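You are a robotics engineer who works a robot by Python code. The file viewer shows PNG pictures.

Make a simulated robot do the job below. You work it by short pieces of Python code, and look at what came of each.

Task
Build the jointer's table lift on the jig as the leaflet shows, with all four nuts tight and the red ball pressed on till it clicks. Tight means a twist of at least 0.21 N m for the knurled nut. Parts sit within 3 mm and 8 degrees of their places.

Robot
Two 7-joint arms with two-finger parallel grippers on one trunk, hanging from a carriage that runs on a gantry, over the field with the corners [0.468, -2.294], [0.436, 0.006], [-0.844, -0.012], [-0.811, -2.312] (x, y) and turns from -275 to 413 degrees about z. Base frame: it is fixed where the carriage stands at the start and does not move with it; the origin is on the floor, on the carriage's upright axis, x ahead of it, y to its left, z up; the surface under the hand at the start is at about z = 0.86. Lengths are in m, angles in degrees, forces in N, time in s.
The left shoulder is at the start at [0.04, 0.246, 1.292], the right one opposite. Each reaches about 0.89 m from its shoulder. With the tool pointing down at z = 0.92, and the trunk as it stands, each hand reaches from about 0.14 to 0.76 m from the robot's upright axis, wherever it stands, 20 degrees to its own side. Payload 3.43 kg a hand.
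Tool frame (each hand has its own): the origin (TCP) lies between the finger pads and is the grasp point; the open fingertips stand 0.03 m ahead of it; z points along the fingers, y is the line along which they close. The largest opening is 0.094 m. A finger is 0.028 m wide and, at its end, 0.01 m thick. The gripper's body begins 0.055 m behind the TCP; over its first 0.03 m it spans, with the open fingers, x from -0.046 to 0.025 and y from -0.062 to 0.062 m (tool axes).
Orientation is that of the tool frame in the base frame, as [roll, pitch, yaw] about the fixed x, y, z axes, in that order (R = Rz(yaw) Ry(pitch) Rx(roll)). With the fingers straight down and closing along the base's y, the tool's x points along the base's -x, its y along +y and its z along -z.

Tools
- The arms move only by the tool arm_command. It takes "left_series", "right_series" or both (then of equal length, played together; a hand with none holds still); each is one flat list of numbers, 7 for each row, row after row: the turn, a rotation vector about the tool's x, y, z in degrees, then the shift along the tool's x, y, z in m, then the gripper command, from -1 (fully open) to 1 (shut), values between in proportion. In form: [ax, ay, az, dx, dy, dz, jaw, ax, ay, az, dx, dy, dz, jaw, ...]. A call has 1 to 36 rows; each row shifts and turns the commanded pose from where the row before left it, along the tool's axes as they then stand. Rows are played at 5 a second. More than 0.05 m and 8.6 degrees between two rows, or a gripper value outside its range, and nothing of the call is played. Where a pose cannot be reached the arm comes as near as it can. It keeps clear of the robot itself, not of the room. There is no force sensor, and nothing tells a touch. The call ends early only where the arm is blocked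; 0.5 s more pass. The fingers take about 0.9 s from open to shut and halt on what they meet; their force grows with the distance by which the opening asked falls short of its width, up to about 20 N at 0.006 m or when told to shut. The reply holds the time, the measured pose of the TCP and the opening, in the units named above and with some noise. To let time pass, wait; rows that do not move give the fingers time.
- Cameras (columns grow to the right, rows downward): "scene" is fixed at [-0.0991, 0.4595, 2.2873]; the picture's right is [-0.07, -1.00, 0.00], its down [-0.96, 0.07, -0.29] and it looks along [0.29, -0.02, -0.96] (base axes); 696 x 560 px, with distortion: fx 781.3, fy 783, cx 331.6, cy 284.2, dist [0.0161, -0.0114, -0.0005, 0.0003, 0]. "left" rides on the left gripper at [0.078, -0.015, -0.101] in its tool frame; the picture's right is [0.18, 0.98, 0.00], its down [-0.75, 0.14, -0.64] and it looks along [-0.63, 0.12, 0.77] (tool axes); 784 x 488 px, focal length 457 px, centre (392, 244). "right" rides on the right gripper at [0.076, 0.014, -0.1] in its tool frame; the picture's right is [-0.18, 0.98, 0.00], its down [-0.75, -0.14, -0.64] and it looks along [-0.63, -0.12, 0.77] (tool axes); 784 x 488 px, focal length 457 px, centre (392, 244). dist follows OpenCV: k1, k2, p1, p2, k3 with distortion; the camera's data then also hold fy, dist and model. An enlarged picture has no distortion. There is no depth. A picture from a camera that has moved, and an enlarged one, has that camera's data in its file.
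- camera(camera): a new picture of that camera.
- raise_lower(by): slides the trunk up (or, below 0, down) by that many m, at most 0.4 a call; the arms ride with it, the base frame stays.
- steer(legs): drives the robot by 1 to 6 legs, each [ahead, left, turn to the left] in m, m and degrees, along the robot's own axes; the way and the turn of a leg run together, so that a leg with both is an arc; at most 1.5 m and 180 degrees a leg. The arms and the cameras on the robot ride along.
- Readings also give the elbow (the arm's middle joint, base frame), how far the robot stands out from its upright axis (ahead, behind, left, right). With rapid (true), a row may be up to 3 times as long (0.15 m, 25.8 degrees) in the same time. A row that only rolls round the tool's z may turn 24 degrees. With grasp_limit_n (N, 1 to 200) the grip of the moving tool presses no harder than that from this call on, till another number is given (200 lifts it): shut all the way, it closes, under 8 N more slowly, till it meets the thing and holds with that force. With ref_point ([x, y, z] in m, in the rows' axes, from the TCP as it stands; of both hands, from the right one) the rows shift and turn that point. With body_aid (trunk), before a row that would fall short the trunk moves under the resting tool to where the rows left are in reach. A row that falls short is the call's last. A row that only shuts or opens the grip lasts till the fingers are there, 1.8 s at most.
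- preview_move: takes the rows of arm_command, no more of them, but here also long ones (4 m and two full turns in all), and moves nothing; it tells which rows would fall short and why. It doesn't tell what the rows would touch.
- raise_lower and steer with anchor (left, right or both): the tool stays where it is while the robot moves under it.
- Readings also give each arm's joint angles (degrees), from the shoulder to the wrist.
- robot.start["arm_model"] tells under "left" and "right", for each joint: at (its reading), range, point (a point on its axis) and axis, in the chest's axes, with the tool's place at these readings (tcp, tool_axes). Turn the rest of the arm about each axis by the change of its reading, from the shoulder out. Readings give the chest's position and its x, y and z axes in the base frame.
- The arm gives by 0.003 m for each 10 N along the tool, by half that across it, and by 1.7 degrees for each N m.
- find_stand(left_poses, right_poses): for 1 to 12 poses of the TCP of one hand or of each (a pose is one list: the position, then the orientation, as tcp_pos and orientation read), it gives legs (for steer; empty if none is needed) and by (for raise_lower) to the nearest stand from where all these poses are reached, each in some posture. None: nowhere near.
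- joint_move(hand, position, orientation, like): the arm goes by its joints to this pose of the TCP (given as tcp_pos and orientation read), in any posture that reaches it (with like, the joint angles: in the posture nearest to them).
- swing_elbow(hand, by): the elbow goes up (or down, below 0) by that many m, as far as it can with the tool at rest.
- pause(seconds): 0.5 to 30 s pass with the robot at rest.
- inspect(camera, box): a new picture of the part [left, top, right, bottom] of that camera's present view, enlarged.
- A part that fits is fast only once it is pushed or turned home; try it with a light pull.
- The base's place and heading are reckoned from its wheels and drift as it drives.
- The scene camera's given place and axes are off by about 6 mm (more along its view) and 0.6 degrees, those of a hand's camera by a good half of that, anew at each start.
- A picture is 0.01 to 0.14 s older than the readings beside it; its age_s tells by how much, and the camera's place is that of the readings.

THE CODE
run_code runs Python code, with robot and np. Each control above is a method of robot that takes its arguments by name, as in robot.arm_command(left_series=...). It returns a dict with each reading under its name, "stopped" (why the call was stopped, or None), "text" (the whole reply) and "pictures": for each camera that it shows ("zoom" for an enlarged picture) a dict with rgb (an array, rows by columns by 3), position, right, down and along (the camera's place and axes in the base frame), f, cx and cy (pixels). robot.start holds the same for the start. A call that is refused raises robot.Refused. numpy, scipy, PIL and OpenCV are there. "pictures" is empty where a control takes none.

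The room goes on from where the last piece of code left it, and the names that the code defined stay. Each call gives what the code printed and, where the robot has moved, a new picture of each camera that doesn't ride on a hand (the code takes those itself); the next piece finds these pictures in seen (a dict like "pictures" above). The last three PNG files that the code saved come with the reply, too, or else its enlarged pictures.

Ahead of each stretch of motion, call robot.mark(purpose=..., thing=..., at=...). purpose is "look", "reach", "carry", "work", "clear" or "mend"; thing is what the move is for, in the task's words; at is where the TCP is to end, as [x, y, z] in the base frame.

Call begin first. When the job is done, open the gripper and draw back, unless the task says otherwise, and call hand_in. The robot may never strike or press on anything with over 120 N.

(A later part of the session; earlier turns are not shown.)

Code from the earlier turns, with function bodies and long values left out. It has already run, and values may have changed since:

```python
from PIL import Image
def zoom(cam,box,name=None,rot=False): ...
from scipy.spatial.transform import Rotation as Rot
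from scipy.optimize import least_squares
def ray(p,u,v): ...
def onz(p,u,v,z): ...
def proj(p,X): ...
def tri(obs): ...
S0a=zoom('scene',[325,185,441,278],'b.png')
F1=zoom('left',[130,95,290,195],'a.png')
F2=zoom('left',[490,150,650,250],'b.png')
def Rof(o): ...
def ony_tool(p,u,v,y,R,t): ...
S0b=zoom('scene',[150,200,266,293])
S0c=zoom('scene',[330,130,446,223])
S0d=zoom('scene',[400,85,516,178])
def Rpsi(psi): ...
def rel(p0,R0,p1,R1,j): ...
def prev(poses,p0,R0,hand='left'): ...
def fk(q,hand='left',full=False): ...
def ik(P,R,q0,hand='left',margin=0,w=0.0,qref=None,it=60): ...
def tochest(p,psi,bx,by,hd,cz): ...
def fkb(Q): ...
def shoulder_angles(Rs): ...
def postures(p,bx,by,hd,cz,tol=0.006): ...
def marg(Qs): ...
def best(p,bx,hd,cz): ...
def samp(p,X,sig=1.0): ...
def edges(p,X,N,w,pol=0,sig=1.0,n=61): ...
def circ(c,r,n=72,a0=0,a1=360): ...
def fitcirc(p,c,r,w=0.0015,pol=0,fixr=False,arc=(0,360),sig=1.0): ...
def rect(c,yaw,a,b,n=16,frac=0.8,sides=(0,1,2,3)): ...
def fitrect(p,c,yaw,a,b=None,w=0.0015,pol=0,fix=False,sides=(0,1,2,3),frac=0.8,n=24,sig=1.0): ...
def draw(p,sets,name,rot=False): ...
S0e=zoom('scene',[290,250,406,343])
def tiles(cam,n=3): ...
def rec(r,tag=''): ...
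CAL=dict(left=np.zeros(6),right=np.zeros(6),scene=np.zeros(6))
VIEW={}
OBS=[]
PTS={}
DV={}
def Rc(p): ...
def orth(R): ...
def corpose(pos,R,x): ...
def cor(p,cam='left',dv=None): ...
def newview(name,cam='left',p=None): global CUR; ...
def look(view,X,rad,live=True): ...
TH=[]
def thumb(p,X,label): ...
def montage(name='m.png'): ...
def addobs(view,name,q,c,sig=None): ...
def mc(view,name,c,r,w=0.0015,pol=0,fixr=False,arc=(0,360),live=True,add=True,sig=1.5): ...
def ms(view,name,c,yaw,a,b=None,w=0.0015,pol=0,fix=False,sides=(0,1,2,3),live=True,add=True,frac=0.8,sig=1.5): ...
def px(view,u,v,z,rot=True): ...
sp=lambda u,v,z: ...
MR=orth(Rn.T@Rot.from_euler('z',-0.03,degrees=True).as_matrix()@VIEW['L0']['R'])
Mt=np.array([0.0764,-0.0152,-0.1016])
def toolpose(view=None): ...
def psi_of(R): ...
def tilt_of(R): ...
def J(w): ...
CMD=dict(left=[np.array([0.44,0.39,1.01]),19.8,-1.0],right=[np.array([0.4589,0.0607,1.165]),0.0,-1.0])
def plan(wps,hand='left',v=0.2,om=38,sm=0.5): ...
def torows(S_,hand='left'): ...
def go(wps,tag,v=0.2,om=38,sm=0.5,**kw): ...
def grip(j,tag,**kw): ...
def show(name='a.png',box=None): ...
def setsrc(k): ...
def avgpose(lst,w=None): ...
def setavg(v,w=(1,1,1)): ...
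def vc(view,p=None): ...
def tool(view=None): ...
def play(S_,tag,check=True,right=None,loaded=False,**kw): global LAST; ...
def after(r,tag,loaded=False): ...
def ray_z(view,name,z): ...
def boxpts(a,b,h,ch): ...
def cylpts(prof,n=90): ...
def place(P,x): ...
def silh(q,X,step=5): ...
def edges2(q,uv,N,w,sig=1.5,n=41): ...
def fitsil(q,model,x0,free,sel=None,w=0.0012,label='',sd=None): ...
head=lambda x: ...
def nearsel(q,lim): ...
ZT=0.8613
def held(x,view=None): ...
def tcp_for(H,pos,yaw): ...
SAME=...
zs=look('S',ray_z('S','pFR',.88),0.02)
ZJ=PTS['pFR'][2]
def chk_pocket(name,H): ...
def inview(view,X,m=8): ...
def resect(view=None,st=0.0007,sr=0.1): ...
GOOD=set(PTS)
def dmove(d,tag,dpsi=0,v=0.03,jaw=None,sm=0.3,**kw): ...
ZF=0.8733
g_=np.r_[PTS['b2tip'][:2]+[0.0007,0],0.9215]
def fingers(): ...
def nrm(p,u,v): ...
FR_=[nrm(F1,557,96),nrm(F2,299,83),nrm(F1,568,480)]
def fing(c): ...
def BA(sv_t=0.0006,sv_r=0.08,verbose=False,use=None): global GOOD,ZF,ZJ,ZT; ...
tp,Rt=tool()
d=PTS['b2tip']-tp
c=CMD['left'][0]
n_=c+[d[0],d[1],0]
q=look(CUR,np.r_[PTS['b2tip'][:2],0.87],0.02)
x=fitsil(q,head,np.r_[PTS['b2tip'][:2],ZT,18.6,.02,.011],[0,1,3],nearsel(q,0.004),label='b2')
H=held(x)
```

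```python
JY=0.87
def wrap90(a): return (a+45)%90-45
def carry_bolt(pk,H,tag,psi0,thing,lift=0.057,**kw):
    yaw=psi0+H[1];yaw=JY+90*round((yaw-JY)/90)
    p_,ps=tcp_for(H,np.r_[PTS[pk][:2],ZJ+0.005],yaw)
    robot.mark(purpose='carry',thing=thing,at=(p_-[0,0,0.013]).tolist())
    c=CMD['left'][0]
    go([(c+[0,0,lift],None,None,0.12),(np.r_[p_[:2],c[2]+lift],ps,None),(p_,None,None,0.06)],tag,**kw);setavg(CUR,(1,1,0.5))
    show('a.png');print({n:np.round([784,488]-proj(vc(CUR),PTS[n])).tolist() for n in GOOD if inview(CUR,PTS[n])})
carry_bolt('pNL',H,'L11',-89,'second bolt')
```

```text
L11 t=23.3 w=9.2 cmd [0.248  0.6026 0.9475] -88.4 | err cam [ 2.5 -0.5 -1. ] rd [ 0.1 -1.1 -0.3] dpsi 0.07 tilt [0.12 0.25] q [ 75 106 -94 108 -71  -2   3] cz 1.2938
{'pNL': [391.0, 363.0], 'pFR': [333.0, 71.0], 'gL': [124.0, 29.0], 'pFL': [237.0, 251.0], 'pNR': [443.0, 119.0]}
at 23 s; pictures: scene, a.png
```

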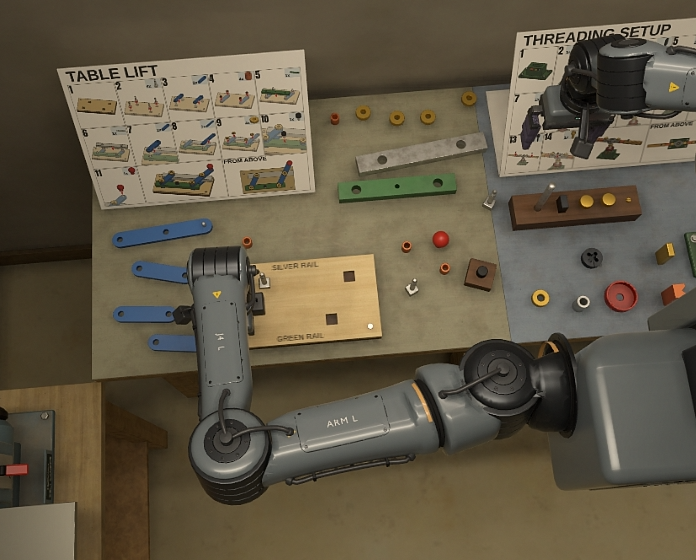

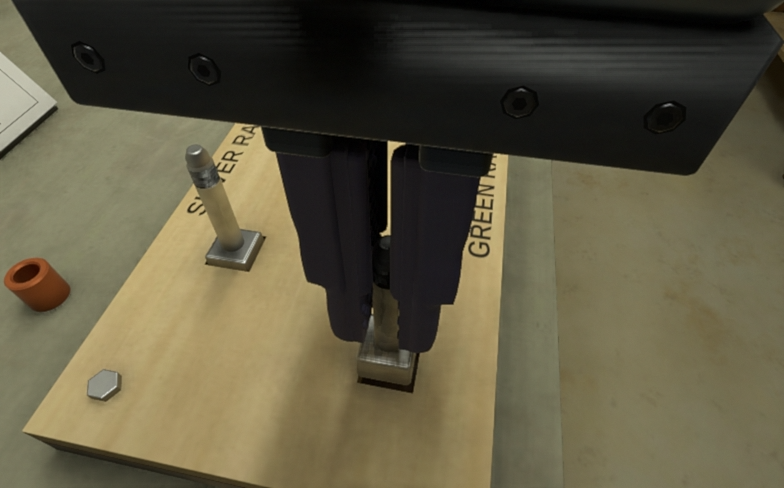

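```python
def mk(view,name,c,a1,a2,L=0.012,w=0.0015,add=True,live=True,s0=0.001,pol=0):
    "corner with edges leaving at azimuths a1, a2"
    c=np.array(c,float);q=look(view,c,L*1.3,live);dirs=[np.array([np.cos(np.radians(a)),np.sin(np.radians(a)),0]) for a in(a1,a2)]
    for ww in(w,w*.5,w*.3):
        A=[];b=[];XX=[];rs=[]
        for i,d in enumerate(dirs):
            n=np.array([-d[1],d[0],0]);n*=-np.sign(n@dirs[1-i]);X=c+np.linspace(s0,L,30)[:,None]*d
            s,g=edges(q,X,np.tile(n,(30,1)),ww,pol,1.5);ok=g>0.3*np.percentile(g,75);m_=np.median(s[ok]);A.append(n[:2]);b.append(m_);rs.append(np.median(abs(s[ok]-m_)))
        c[:2]+=np.linalg.solve(A,b)
    thumb(q,np.vstack([c+np.linspace(0,L,10)[:,None]*d for d in dirs]),view+' '+name);print(view,name,np.round(c,4),'res',np.round(np.array(rs)*1e3,3))
    if add:addobs(view,name,q,c)
    return c
def mpocket(pk,sides,w=0.001):
    "the pocket's two corners next to the camera"
    tp,Rt=tool();k=int(round((psi_of(Rt)+180-JY)/90))%4;a=JY+90*k;u=np.array([np.cos(np.radians(a)),np.sin(np.radians(a)),0]);v=np.array([-u[1],u[0],0])
    q=look(CUR,PTS[pk],0.02);c=PTS[pk].copy()
    for ww in(w,w*.4):
        X=c+0.0106*u+np.linspace(-.008,.008,30)[:,None]*v;s,g=edges(q,X,np.tile(u,(30,1)),ww,1,1.5);c+=u*np.median(s[g>0]);XX=[X]
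        ds=[]
        for sg in sides:
            X=c+sg*0.0106*v+np.linspace(.0085,.0102,12)[:,None]*u;s,g=edges(q,X,np.tile(sg*v,(12,1)),ww,1,1.5);ds.append(sg*np.median(s[g>0]));XX.append(X)
        c+=v*np.nanmean(ds)
    thumb(q,np.vstack(XX),CUR+' '+pk);print(CUR,pk,c,np.round(np.array(ds)*1e3,2));addobs(CUR,pk,q,c)
mk(CUR,'cFL',px(CUR,23,432,ZJ),JY-90,JY+180)
mk('S','cFL',PTS['cFL'],JY-90,JY+180,add=False)
q=vc('S',S0b);c=onz(q,395,405,ZJ);VIEW['S']['tiles']=[S0b,S0e,S0a,S0c,S0d];mk('S','cFL',c,JY-90,JY+180,live=False)
VIEW['L4']['tiles']=[];mk('L4','cFL',px('L4',234,299,ZJ),JY-90,JY+180,live=False,L=0.03)
mc(CUR,'tFL',px(CUR,194,150,ZF+.066),.0026,.0007,0);mc('S','tFL',np.r_[PTS['pFL'][:2],ZF+.066],.0024,.001,-1)
mpocket('pNL',(-1,1))
SAME[3]=('pFL','pFR','pNL','pNR','cFL','cFR','cNR','cNL');SAME.append(('tFL','tFR','tNL','tNR'))
BA()
x=chk_pocket('pNL',H);print('tFL',PTS['tFL'],'offset',(PTS['pNL']-x[:3])*1e3,wrap90(JY-x[3]));montage()
```

```text
L11 cFL [0.3678 0.6548 0.8799] res [0.005 0.008]
S cFL [0.37   0.6561 0.8799] res [0.052 0.105]
S cFL [0.3671 0.6552 0.8799] res [0.068 0.082]
L4 cFL [0.3672 0.6553 0.8799] res [0.118 0.097]
L11 tFL [0.3294 0.5639 0.9379] d 5.40 res 0.029 n 79
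S tFL [0.329  0.5643 0.9379] d 4.35 res 0.079 n 90
L11 pNL [0.2485 0.6029 0.8799] [-0.02  0.01]
BA cost 30.0 nobs 60 rms 0.031 worst [('S', 'gC', 0.09), ('S', 'gL', 0.07), ('L2', 'b1tip', 0.07)] | cal [ 0.08 -0.28 -0.02] [ 0.77 -3.92  3.81] fing [ 0.22 -0.17  0.  ] ZT 0.8597 ZJ 0.8801
L11 held [0.2487 0.6034 0.8842 1.0272 0.02   0.011 ] res 0.024 n 72
held (array([ 0.0011, -0.    ,  0.0625]), np.float64(89.42885537252538))
tFL [0.3291 0.5641 0.9376] offset [-0.6682 -0.0813 -4.1241] -0.157201750129488
at 23 s; pictures: m.png
```

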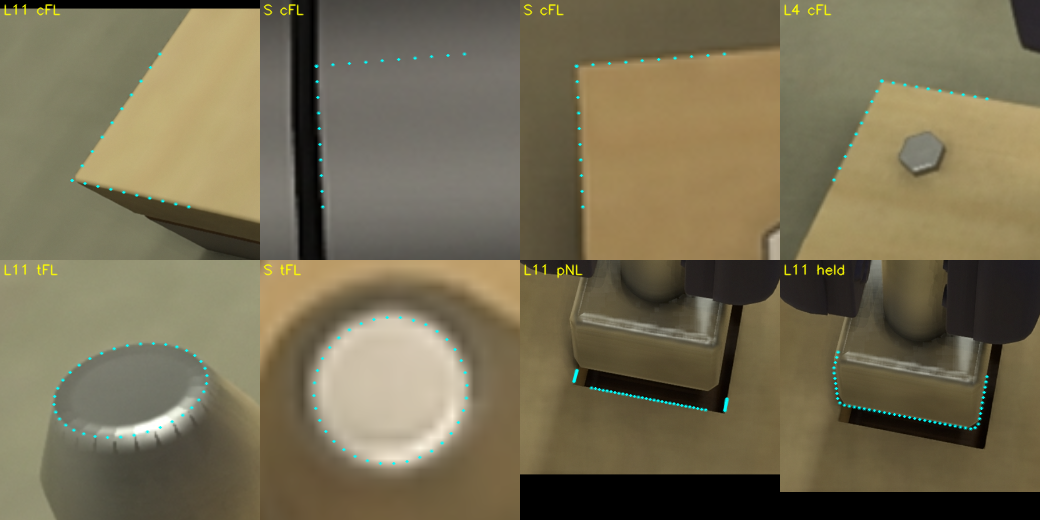

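```python
def insert_bolt(pk,x,tag,gain=0.8):
    c=CMD['left'][0];d=(PTS[pk]-x[:3])*gain;dz=0.8716-x[2]+0.0004;dp=wrap90(JY-x[3])
    go([(c+[d[0],d[1],-0.0015],CMD['left'][1]+dp,None,0.012),(c+[d[0],d[1],dz],None,None,0.025)],tag,sm=0.3,loaded=True)
    tp,Rt=tool();print('head bottom',tp+Rt@H[0])
    show('a.png',[300,310,480,422])
insert_bolt('pNL',x,'L12')
```

```text
L12 t=24.6 w=9.2 cmd [0.2475 0.6025 0.9352] -88.6 | err cam [ 2.5 -0.  -1. ] rd [ 0.3 -0.4 -0.5] dpsi 0.24 tilt [0.13 0.19] q [ 74 105 -96 107 -69  -2   3] cz 1.2938
head bottom [0.2491 0.6034 0.872 ]
at 25 s; pictures: scene, a.png
```

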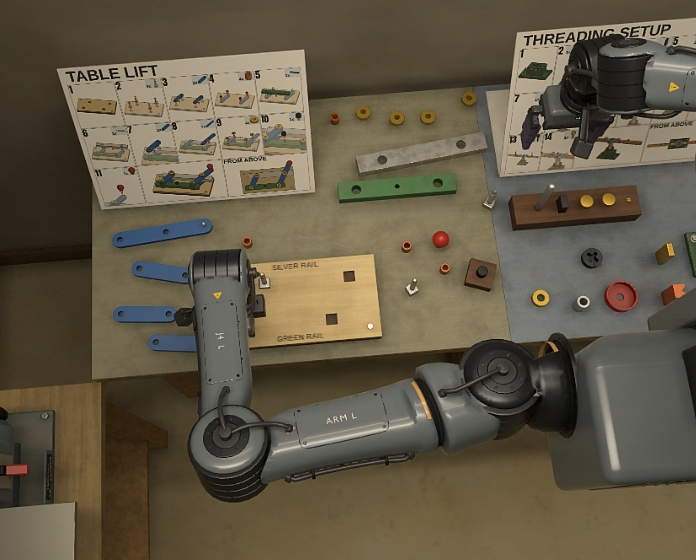

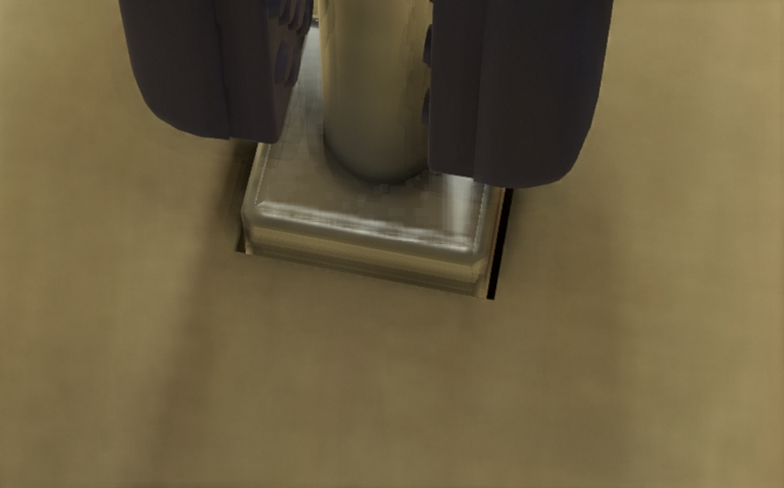

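```python
robot.mark(purpose='clear',thing='second bolt',at=(CMD['left'][0]+[0,0,.055]).tolist())
grip(J(0.034),'L13',loaded=True)
mk(CUR,'cFL',PTS['cFL'],JY-90,JY+180);mc(CUR,'tFL',PTS['tFL'],.0026,.0012,0);resect();mc(CUR,'tNL',np.r_[PTS['pNL'][:2],.9376],.0026,.001,0)
g_=np.r_[PTS['b3tip'][:2]+[-0.0003,0.0003],0.9205];c=CMD['left'][0]
robot.mark(purpose='reach',thing='third bolt',at=g_.tolist())
go([(c+[0,0,0.055],None,None,0.12),(g_+[0,0,0.06],-63.5,None),(g_,None,None,0.09)],'L14',right=plan([([0.38,-0.25,1.165],-20,None)],'right',v=0.14))
setavg(CUR,(1,1,0.5));show('a.png');montage()
print({n:np.round([784,488]-proj(vc(CUR),PTS[n])).tolist() for n in GOOD if inview(CUR,PTS[n])},LAST['right_tcp_pos'],LAST['right_elbow'])
```

```text
L13 t=25.3 w=34.4 cmd [0.2475 0.6025 0.9352] -88.6 | err cam [ 2.6 -0.  -1. ] rd [ 0.3 -0.4 -0.5] dpsi 0.24 tilt [0.13 0.18] q [ 74 105 -96 107 -69  -2   3] cz 1.2938
L13 cFL [0.3675 0.6549 0.8801] res [0.007 0.007]
L13 tFL [0.3298 0.5642 0.9376] d 4.80 res 0.060 n 82
resect L13 {'cFL': 0.4, 'tFL': 0.6} shift [-0.78  0.16  0.24] rot [ 0.05 -0.01  0.05] | tool-cmd [ 0.65  0.02 -0.59] dpsi 0.19 tilt [0.15 0.23]
L13 tNL [0.2484 0.6028 0.9376] d 4.92 res 0.042 n 77
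L14 t=29.7 w=34.4 cmd [0.3012 0.2879 0.9205] -63.5 | err cam [ 1.6 -0.8 -0.5] rd [-0.1 -1.2  0.3] dpsi -0.08 tilt [0.06 0.18] q [  93   64 -118  134  -70  -17   93] cz 1.2932
{'b3tip': [389.0, 238.0], 'gR': [182.0, 59.0], 'gC': [51.0, 124.0]} [0.3786, -0.2484, 1.1627] [0.1721, -0.4386, 1.5381]
at 30 s; pictures: scene, a.png, m.png
```

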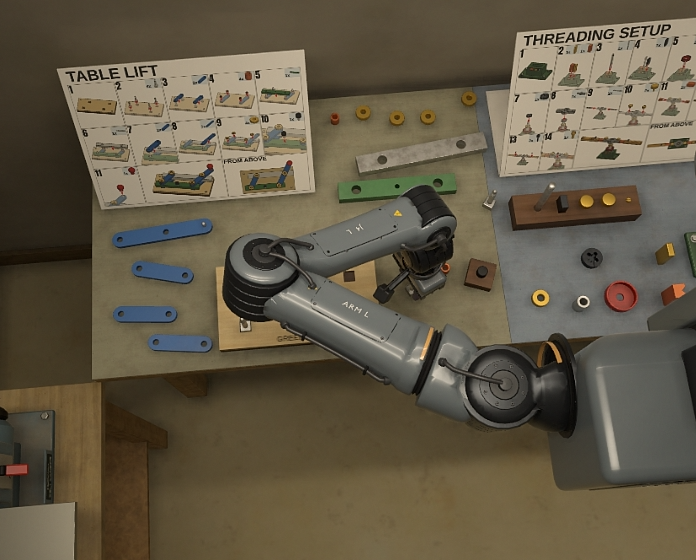

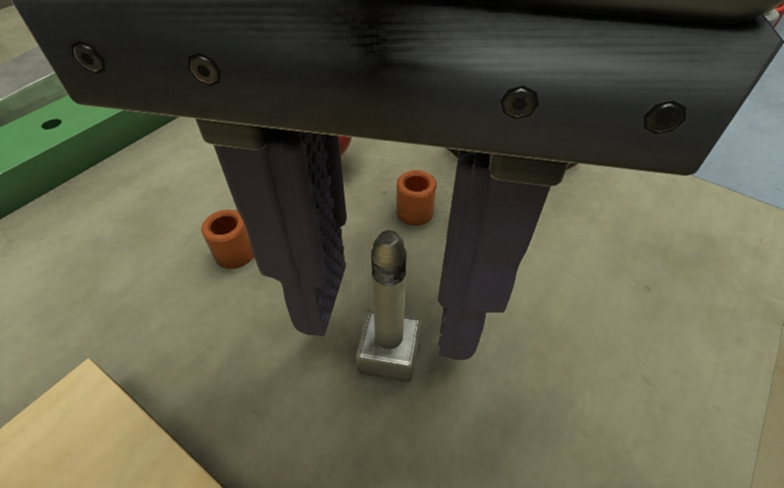

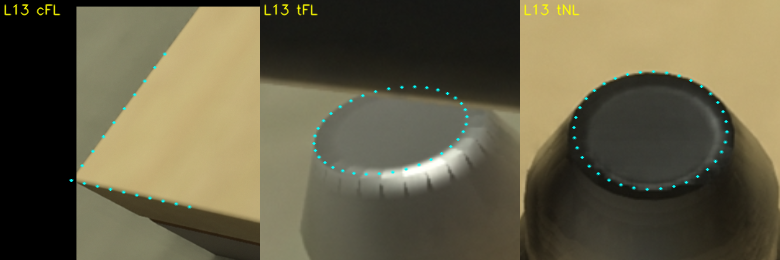

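```python
OBS[:]=[o for o in OBS if not(o[0]=='L13' and o[1] in('tFL','tNL'))]
mc(CUR,'b3tip',PTS['b3tip'],.00265,.0006,0);mk(CUR,'cFR',px(CUR,89,358,ZJ),JY+90,JY+180);mc(CUR,'gC',PTS['gC'],.0047)
mk('S','cFR',PTS['cFR'],JY+90,JY+180,live=False)
BA()
bush=lambda x:place(cylpts([(x[4]-.0006,0),(x[4],.0006),(x[4],x[5]-.0006),(x[4]-.0006,x[5])]),x)
c=px(CUR,416,183,ZT+.019);xB=fitsil(look(CUR,c-[0,0,.01],.02),bush,np.r_[c[:2],ZT,0,.009,.019],[0,1,4,5],label='bushB',w=.002)
grip(1,'L15');setavg(CUR,(1,1,0.5))
mk(CUR,'cFR',PTS['cFR'],JY+90,JY+180);mc(CUR,'gC',PTS['gC'],.0047);resect()
q=look(CUR,np.r_[PTS['b3tip'][:2],0.87],0.02);x=fitsil(q,head,np.r_[PTS['b3tip'][:2],ZT,26.5,.02,.011],[0,1,3],nearsel(q,0.004),label='b3');H=held(x);print(H)
c=px(CUR,224,223,ZT+.019);xA=fitsil(look(CUR,c-[0,0,.01],.02),bush,np.r_[c[:2],ZT,0,.009,.019],[0,1,4,5],label='bushA',w=.002)
montage()
```

```text
L14 b3tip [0.3016 0.2874 0.9257] d 5.34 res 0.015 n 72
L14 cFR [0.3716 0.3549 0.8801] res [0.004 0.008]
L14 gC [0.5077 0.297  0.8778] d 9.25 res 0.044 n 90
S cFR [0.3718 0.3553 0.8801] res [0.06  0.057]
BA cost 30.9 nobs 66 rms 0.030 worst [('S', 'gC', 0.08), ('S', 'gL', 0.08), ('L2', 'b1tip', 0.07)] | cal [ 0.08 -0.28 -0.02] [ 0.73 -3.94  3.8 ] fing [ 0.23 -0.2   0.  ] ZT 0.8597 ZJ 0.8801
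bushB [0.3349 0.2233 0.8597 0.     0.0088 0.02  ] res 0.035 n 180
L15 t=30.7 w=9.4 cmd [0.3012 0.2879 0.9205] -63.5 | err cam [ 1.6 -0.8 -0.5] rd [-0.  -1.2  0.3] dpsi -0.08 tilt [0.07 0.18] q [  93   64 -118  134  -70  -17   93] cz 1.2932
L15 cFR [0.3715 0.355  0.8801] res [0.004 0.011]
L15 gC [0.5074 0.2971 0.8778] d 9.27 res 0.038 n 90
resect L15 {'cFR': 0.2, 'gC': 0.2} shift [-0.05  0.19  0.26] rot [-0.01  0.    0.03] | tool-cmd [ 0.61 -0.62  0.21] dpsi -0.08 tilt [0.08 0.14]
b3 [ 0.3015  0.2881  0.8597 26.365   0.02    0.011 ] res 0.029 n 74
(array([ 0.0008, -0.0001,  0.061 ]), np.float64(89.94447776813297))
bushA [0.3834 0.2907 0.8597 0.     0.0088 0.0199] res 0.028 n 185
at 31 s; pictures: scene, m.png
```

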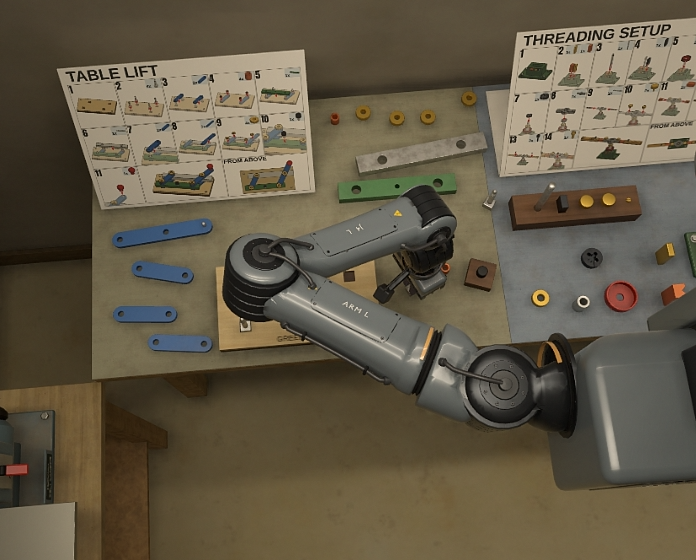

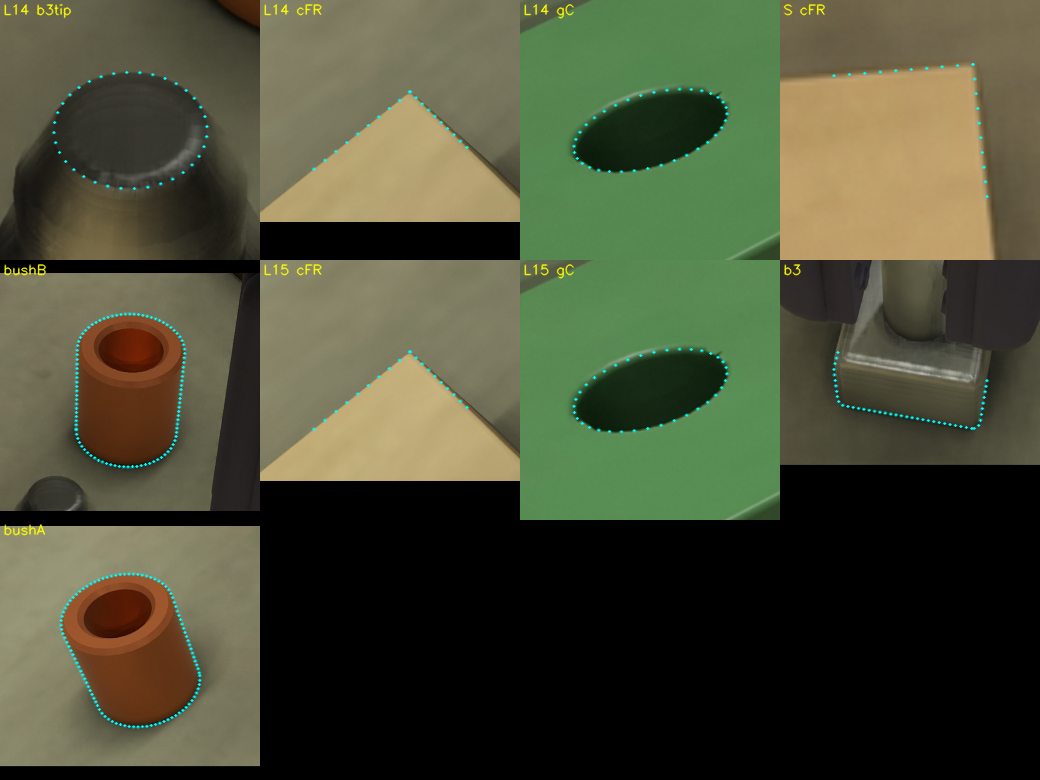

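```python
carry_bolt('pNR',H,'L16',-89,'third bolt',lift=0.05)
mpocket('pNR',(-1,1));x=chk_pocket('pNR',H);montage()
```

```text
L16 t=33.4 w=9.4 cmd [0.2507 0.4424 0.946 ] -89.1 | err cam [-0.3 -0.6  1.9] rd [-1.1 -1.3  0.6] dpsi 0.03 tilt [ 0.03 -0.05] q [  96  100 -113  132  -78  -12   33] cz 1.2932
{'cFR': [199.0, 171.0], 'pFR': [232.0, 253.0], 'b2tip': [97.0, 71.0], 'b3tip': [353.0, 40.0], 'gR': [117.0, 32.0], 'pNR': [387.0, 363.0], 'gC': [48.0, 88.0]}
L16 pNR [0.2506 0.4434 0.8801] [-0.05  0.05]
L16 held [0.25   0.4425 0.886  0.8218 0.02   0.011 ] res 0.022 n 72
held (array([ 0.0009, -0.0002,  0.061 ]), np.float64(89.86933896061115))
at 33 s; pictures: scene, a.png, m.png
```

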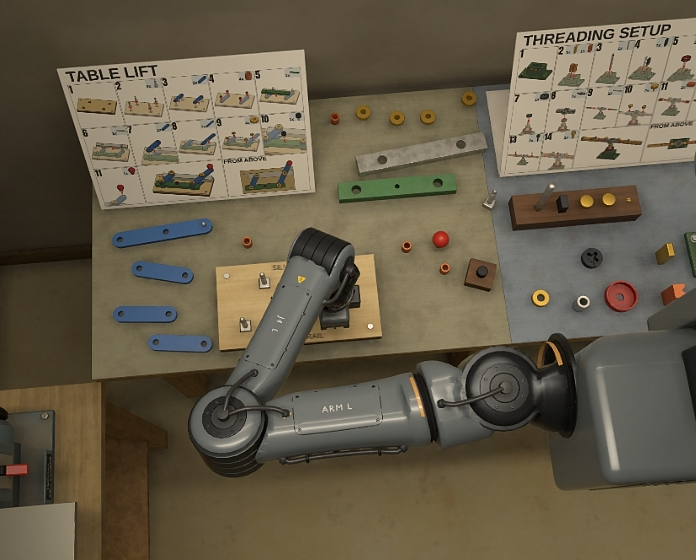

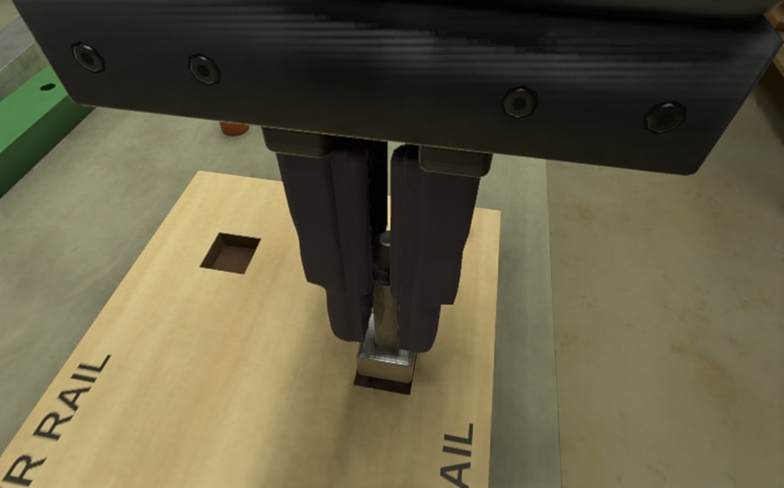

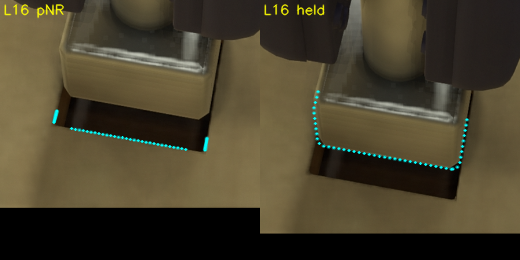

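```python
mk(CUR,'cFR',PTS['cFR'],JY+90,JY+180);ms(CUR,'pFR',PTS['pFR'],JY,.0212);mk(CUR,'cNR',px(CUR,501,210,ZJ),JY+90,JY)
mk('S','cNR',PTS['cNR'],JY+90,JY,w=.001);mk('S','cNL',PTS['cNR']+PTS['cFL']-PTS['cFR'],JY-90,JY,w=.001);mk('S','cFL',PTS['cFL'],JY-90,JY+180,w=.001)
mc('S','tNL',np.r_[PTS['pNL'][:2],.9376],.0023,.001,-1);mc('S','tFL',PTS['tFL'],.0023,.001,-1)
BA()
x=chk_pocket('pNR',H);off=PTS['pNR']-x[:3];print('offset',off*1e3);montage()
assert np.linalg.norm(off[:2])<0.002
insert_bolt('pNR',x,'L17')
```

```text
L16 cFR [0.372  0.3552 0.8801] res [0.014 0.014]
L16 pFR [0.3313 0.4045 0.8801] yaw 0.86 a 21.19 b 21.19 res 0.012 n 96
L16 cNR [0.2119 0.3528 0.8801] res [0.015 0.015]
S cNR [0.2121 0.3526 0.8801] res [0.05  0.055]
S cNL [0.2073 0.6526 0.8801] res [0.05 0.13]
S cFL [0.367  0.6551 0.8801] res [0.069 0.075]
S tNL [0.2484 0.6031 0.9376] d 4.32 res 0.072 n 90
S tFL [0.3291 0.5641 0.9376] d 4.39 res 0.070 n 89
BA cost 32.4 nobs 74 rms 0.031 worst [('S', 'gL', 0.09), ('S', 'gC', 0.07), ('S', 'cFR', 0.07)] | cal [ 0.08 -0.28 -0.02] [ 0.74 -3.92  3.81] fing [ 0.22 -0.18  0.  ] ZT 0.8597 ZJ 0.8800
L16 held [0.25   0.4421 0.8858 0.8493 0.02   0.011 ] res 0.023 n 72
held (array([ 0.0009, -0.0002,  0.061 ]), np.float64(89.88365308139677))
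offset [ 0.5527  1.0647 -5.7212]
L17 t=34.4 w=9.4 cmd [0.2512 0.4432 0.9323] -89.1 | err cam [ 1.5 -0.5  0.1] rd [ 0.1 -0.7  0.5] dpsi 0.01 tilt [-0.13 -0.06] q [  95   99 -115  131  -75  -13   31] cz 1.2933
head bottom [0.2517 0.4433 0.8716]
at 34 s; pictures: scene, m.png, a.png
```

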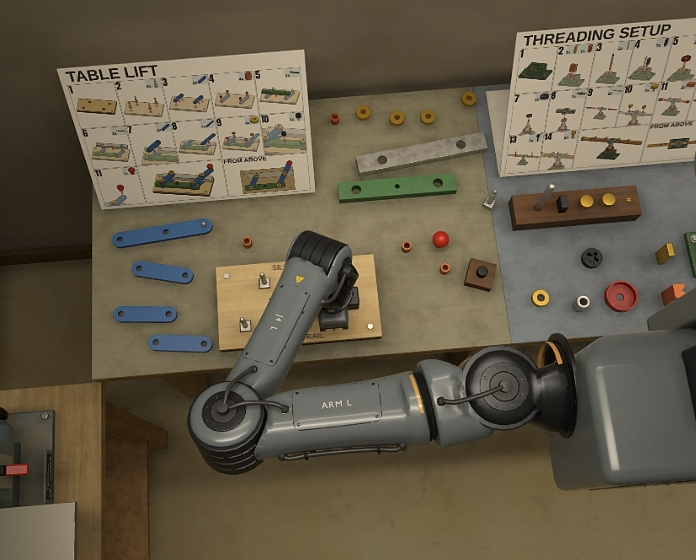

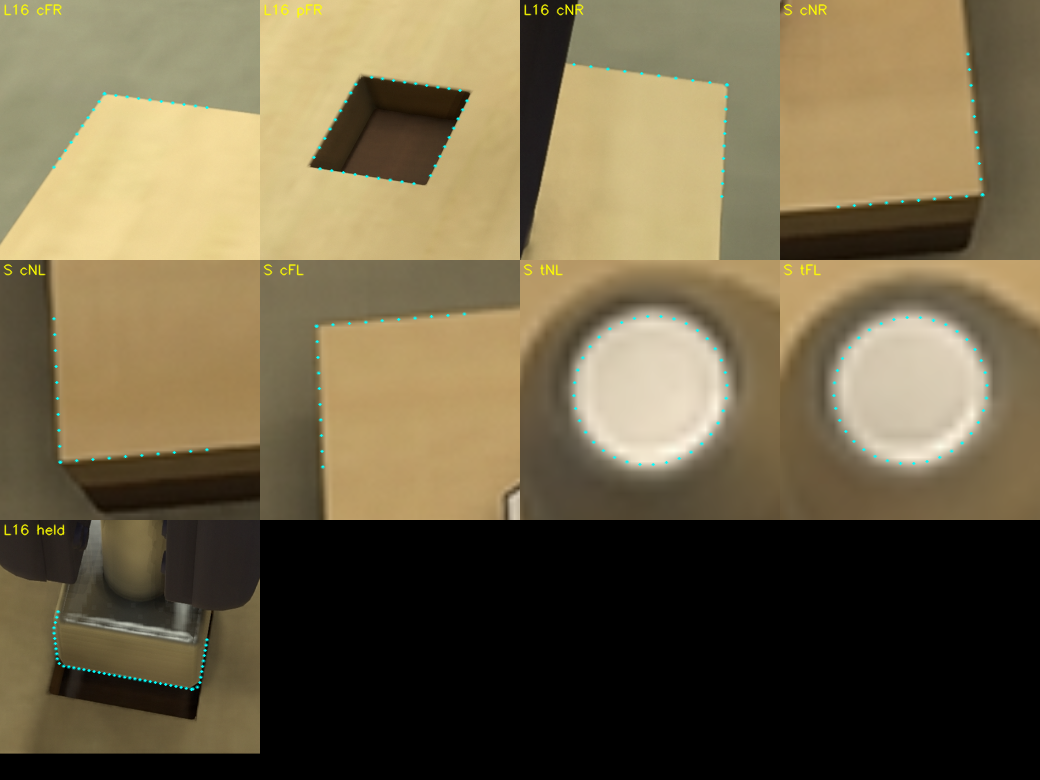

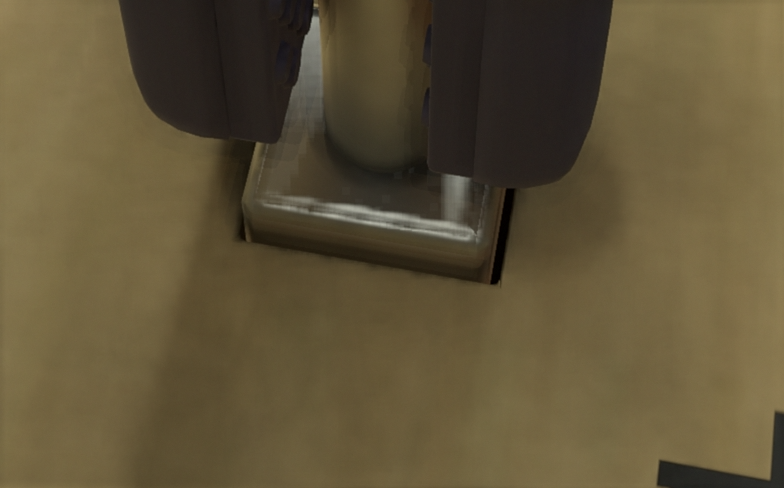

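```python
S4=vc('S',zoom('scene',[460,150,600,263],'a.png'))
S5=vc('S',zoom('scene',[225,40,400,210],'b.png'))
draw(S4,[circ(np.r_[PTS['b4tip'][:2],.892],.036,40)[0],circ(np.r_[PTS['b4tip'][:2],.975],.07,60)[0]],'a.png');
pr=robot.camera(camera='right')['pictures']['right'];Image.fromarray(pr['rgb']).rotate(180).save('c.png')
```

```text
at 34 s; pictures: b.png, a.png, c.png
```

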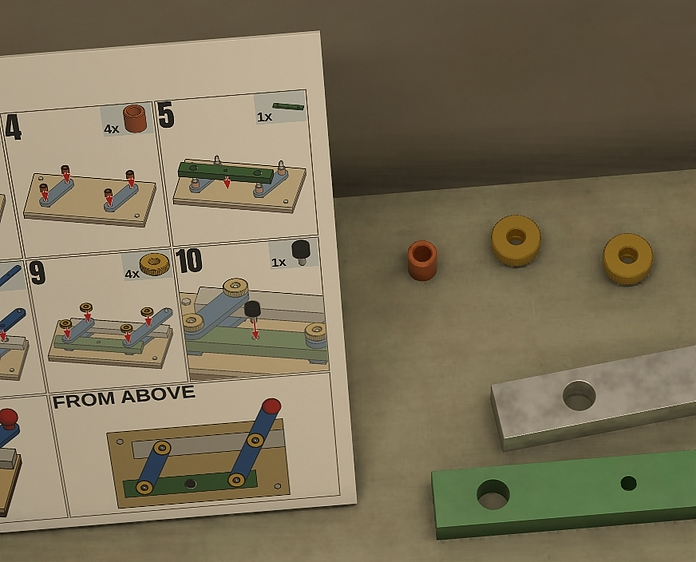

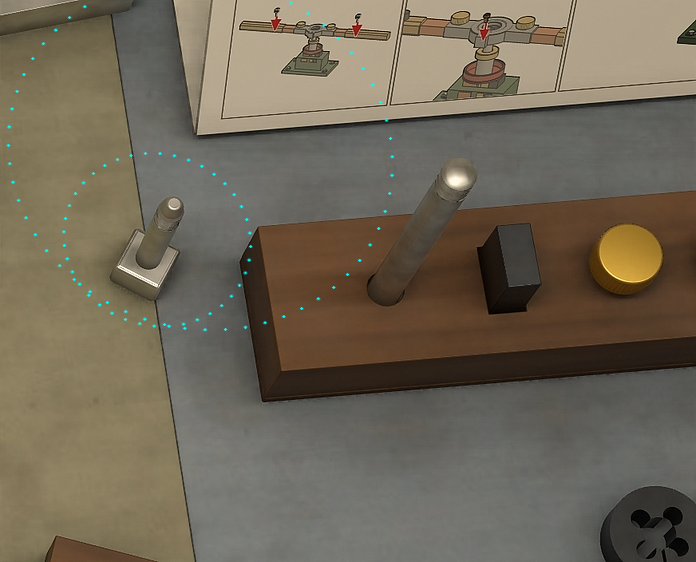

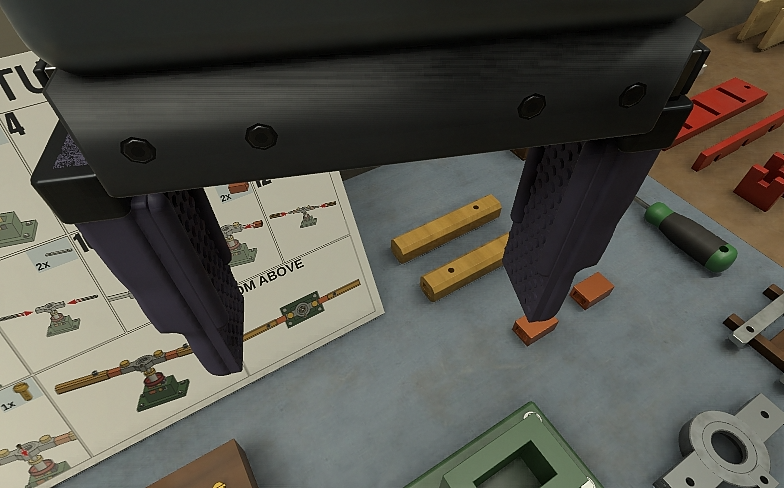

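```python
def vert(q,base,u,v):
    d=ray(q,u,v);s=np.linalg.lstsq(np.c_[d,[0,0,-1]],base-q['position'],rcond=None)[0];return base+[0,0,s[1]]
b=onz(S4,263,401,ZT);t_=vert(S4,b,280,371);print('block corner',b,t_,onz(S4,259,228,t_[2]))
pb=onz(S4,386,290,t_[2]);print('post',pb,vert(S4,pb,457,176))
def leaf(q,A,B,C):
    A=onz(q,*A,ZT);B=onz(q,*B,ZT);e=(B-A)/np.linalg.norm(B-A);d=ray(q,*C);T=q['position']+d*((A-q['position'])@e)/(d@e);return A,T,e
print('lift leaflet',leaf(S5,(357,504),(0,532),(320,31)))
S6=vc('S',zoom('scene',[470,10,696,192],'a.png'))
print('thread leaflet',leaf(S6,((499.5-470)*3.08,(177-10)*3.08),((690-470)*3.08,(161.5-10)*3.08),((517-470)*3.08,(32.5-10)*3.08)))
xD=fitsil(look('S',onz(S5,423,262,.87),.02),bush,np.r_[onz(S5,423,252,ZT+.02)[:2],ZT,0,.0088,.02],[0,1],label='bushD')
c=px('S',247,240,ZT+.02);xC=fitsil(look('S',c,.02),bush,np.r_[c[:2],ZT,0,.0088,.02],[0,1],label='bushC',w=.002)
nut=lambda x:place(cylpts([(x[4]-.0008,0),(x[4],.0008),(x[4],x[5]-.0008),(x[4]-.0008,x[5])]),x)
NUT=[]
for u,v in [(150,147),(268,166),(375,162),(519,99)]:
    c=px('S',320+u/3.48,70+v/3.48,ZT+.012);NUT.append(fitsil(look('S',c,.025),nut,np.r_[c[:2],ZT,0,.015,.012],[0,1,4,5],label='nut',w=.002))
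montage()
```

```text
block corner [0.4069 0.0797 0.8597] [0.4069 0.0797 0.8919] [0.4663 0.0802 0.8919]
post [0.4373 0.035  0.8919] [0.4373 0.035  0.999 ]
lift leaflet (array([0.5143, 0.4574, 0.8597]), array([0.7252, 0.46  , 1.0314]), array([-0.0126,  0.9999,  0.    ]))
thread leaflet (array([0.5207, 0.0915, 0.8597]), array([0.6725, 0.0939, 1.1212]), array([ 0.0158, -0.9999,  0.    ]))
bushD [0.6668 0.4077 0.8597 0.     0.0088 0.02  ] res 0.062 n 38
bushC [0.4157 0.5945 0.8597 0.     0.0088 0.02  ] res 0.101 n 40
nut [0.6773 0.3498 0.8597 0.     0.015  0.0134] res 0.095 n 51
nut [0.6601 0.2828 0.8597 0.     0.015  0.0131] res 0.081 n 53
nut [0.658  0.2203 0.8597 0.     0.0152 0.0127] res 0.097 n 51
nut [0.6933 0.1326 0.8597 0.     0.0151 0.0119] res 0.137 n 53
at 34 s; pictures: a.png, m.png
```

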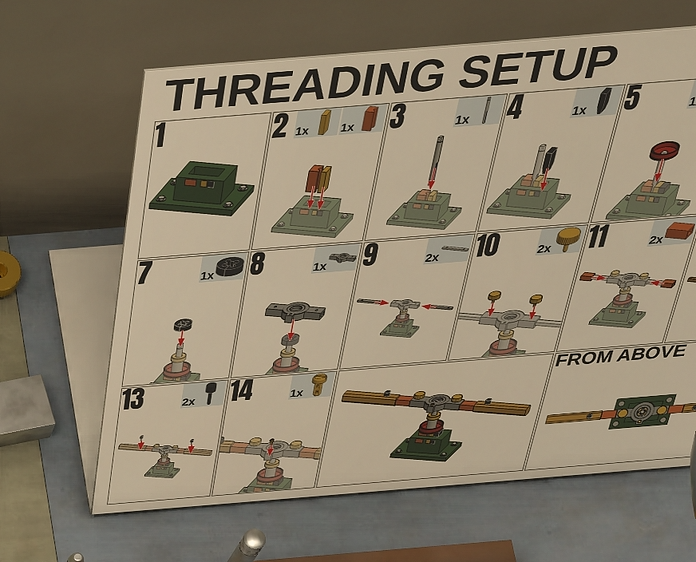

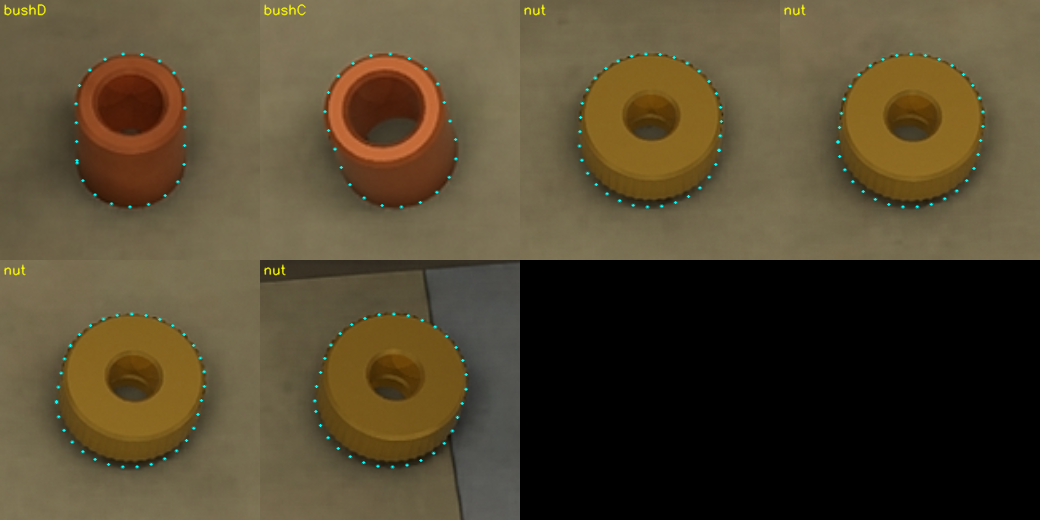

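```python
robot.mark(purpose='clear',thing='third bolt',at=(CMD['left'][0]+[0,0,.055]).tolist())
grip(J(0.032),'L18',loaded=True)
g_=np.r_[PTS['b4tip'][:2]+[-0.0003,0.0005],0.9215];c=CMD['left'][0]
robot.mark(purpose='reach',thing='fourth bolt',at=g_.tolist())
go([(c+[0,0,0.055],None,None,0.12),(g_+[0,0,0.06],-123.4,None),(g_,None,None,0.09)],'L19')
setavg(CUR,(1,1,0.5));show('a.png')
print({n:np.round([784,488]-proj(vc(CUR),PTS[n])).tolist() for n in GOOD if inview(CUR,PTS[n])})
mc(CUR,'b4tip',PTS['b4tip'],.00265,.001,0);tp,Rt=tool();print(Rt.T@(ray_z(CUR,'b4tip',PTS['b4tip'][2])-tp));montage()
S7=vc('S',zoom('scene',[420,90,580,230],'b.png'))
```

```text
L18 t=35.3 w=32.0 cmd [0.2512 0.4432 0.9323] -89.1 | err cam [ 2.   0.6 -0.5] rd [ 0.4 -0.6 -1. ] dpsi 0.07 tilt [-0.19 -0.05] q [  95   98 -115  130  -75  -13   31] cz 1.2932
L19 t=39.2 w=32.0 cmd [0.4641 0.1205 0.9215] -123.4 | err cam [1.6 0.9 0.8] rd [-1.4  0.3 -1.2] dpsi 0.01 tilt [0.05 0.05] q [  95   24 -116   99  -66    1   41] cz 1.2917
{'b4tip': [387.0, 236.0]}
L19 b4tip [0.4642 0.1202 0.9257] d 4.55 res 0.112 n 80
[-0.0006  0.0004 -0.0044]
at 39 s; pictures: scene, a.png, m.png, b.png
```

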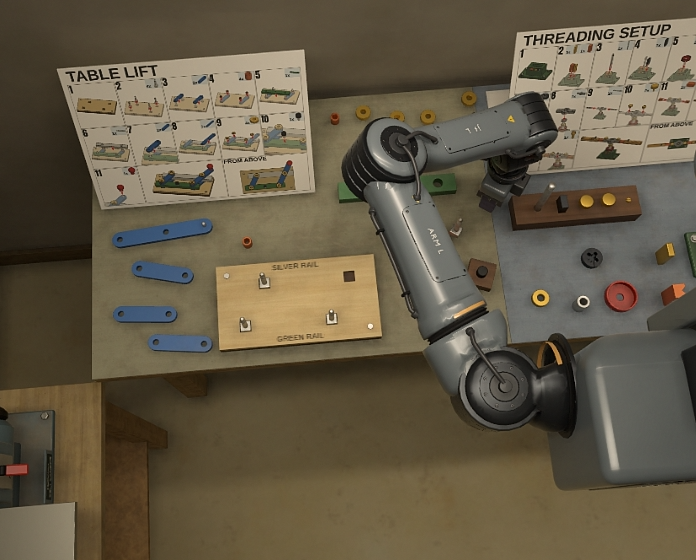

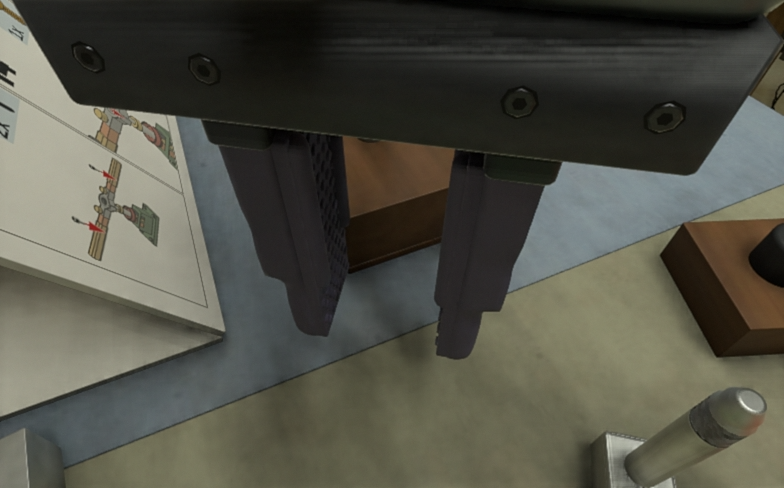

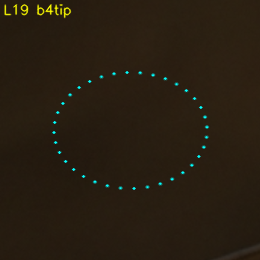

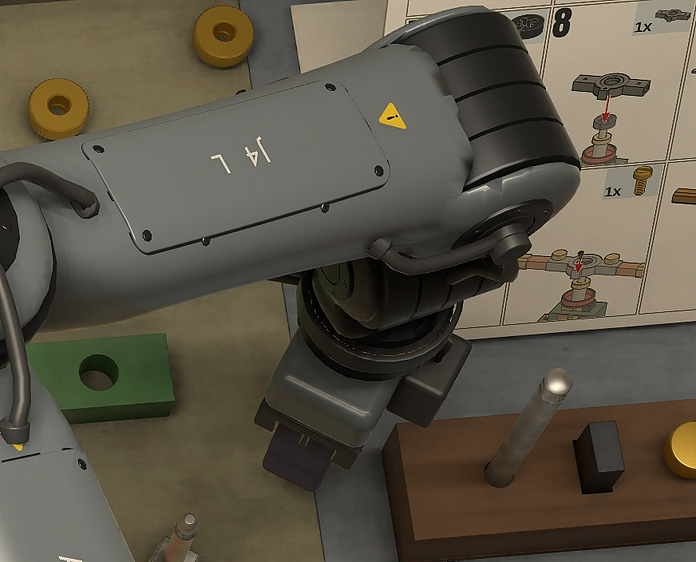

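```python
OBS[:]=[o for o in OBS if o[1]!='b4tip']
z=zoom('scene',[400,190,520,300],'a.png');S8=vc('S',z)
mc(CUR,'b4tip',px(CUR,752,401,.9257),.0022,.001,-1)
mc('S','b4tip',onz(S7,189,519,.9257),.0022,.001,-1)
print(tri([(vc(v),*proj(vc(v),ray_z(v,'b4tip',.9257))) for v in(CUR,'S')]))
show('b.png',[544,288,784,488])
for n in ('tNL','tFL'):mc('S',n,PTS[n],.0023,.001,-1)
mc('S','tNR',np.r_[PTS['pNR'][:2],.9376],.0023,.001,-1)
montage()
```

```text
L19 b4tip [0.4127 0.1898 0.9257] d 4.38 res 0.032 n 90
S b4tip [0.4124 0.1909 0.9257] d 4.49 res 0.094 n 90
(array([0.4125, 0.1903, 0.9253]), [np.float64(0.0005384686272681648), np.float64(0.0005384686272682161)])
S tNL [0.2484 0.6031 0.9376] d 4.33 res 0.065 n 90
S tFL [0.3291 0.5641 0.9376] d 4.42 res 0.070 n 88
S tNR [0.251  0.4431 0.9376] d 4.37 res 0.072 n 90
at 39 s; pictures: a.png, b.png, m.png
```

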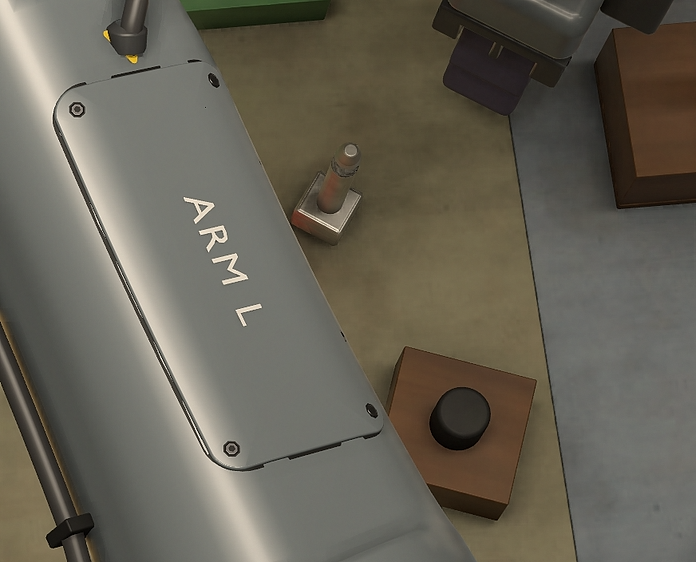

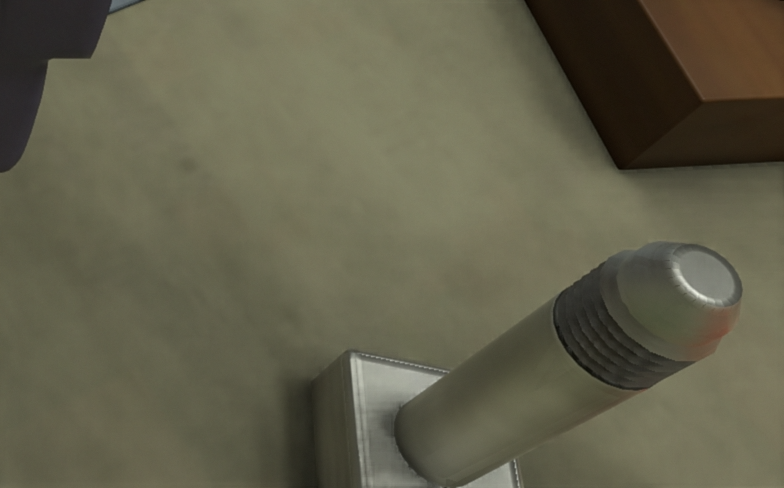

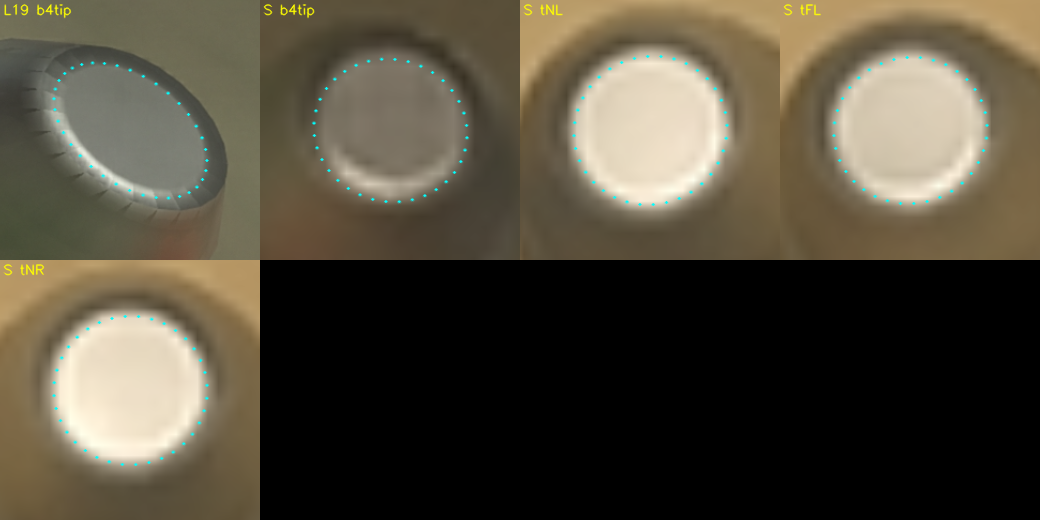

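```python
def sph(x):
    u=Rot.random(1500,random_state=1).apply([0,0,1]);return x[:3]+u*x[4]
_U=Rot.random(4000,random_state=1).apply([0,0,1]);sph=lambda x:x[:3]+_U*x[4]
q=vc('S',zs);c=onz(q,420,137,0.886);xBall=fitsil(q,sph,np.r_[c,0,.016],[0,1,4],label='ball',w=.002)
c,yaw=ms('S','b4h',np.r_[PTS['b4tip'][:2],ZT+.011],-33.4,.0185,add=False,w=.001);TH.clear()
b4=np.r_[0.4125,0.1905,0.9257];PTS['b4tip']=b4.copy();print((xBall[:3]-b4)@Rpsi(-45))
g_=np.r_[b4[:2],0.9235];c=CMD['left'][0]
robot.mark(purpose='reach',thing='fourth bolt',at=g_.tolist())
go([(c+[0,0,0.055],None,None,0.12),(g_+[0,0,0.055],-45,None),(g_,None,None,0.08)],'L20',om=42)
setavg(CUR,(1,1,0.5));show('a.png')
print({n:np.round([784,488]-proj(vc(CUR),PTS[n])).tolist() for n in GOOD if inview(CUR,PTS[n])})
```

```text
ball [0.3765 0.3774 0.886  0.     0.0156] res 0.200 n 44
S b4h [0.4647 0.1192 0.8707] yaw -32.78 a 17.96 b 17.96 res 0.077 n 59
[0.1576 0.1067 0.0397]
L20 t=43.0 w=32.0 cmd [0.4125 0.1905 0.9235] -45.0 | err cam [-0.   1.4 -1.3] rd [-0.3  1.1 -1.5] dpsi 0.12 tilt [-0.    0.06] q [  95   38 -117  113  -67   -5  118] cz 1.2919
{'sR': [258.0, 80.0], 'b4tip': [392.0, 239.0], 'gR': [216.0, 197.0], 'gC': [10.0, 284.0]}
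at 43 s; pictures: scene, a.png
```

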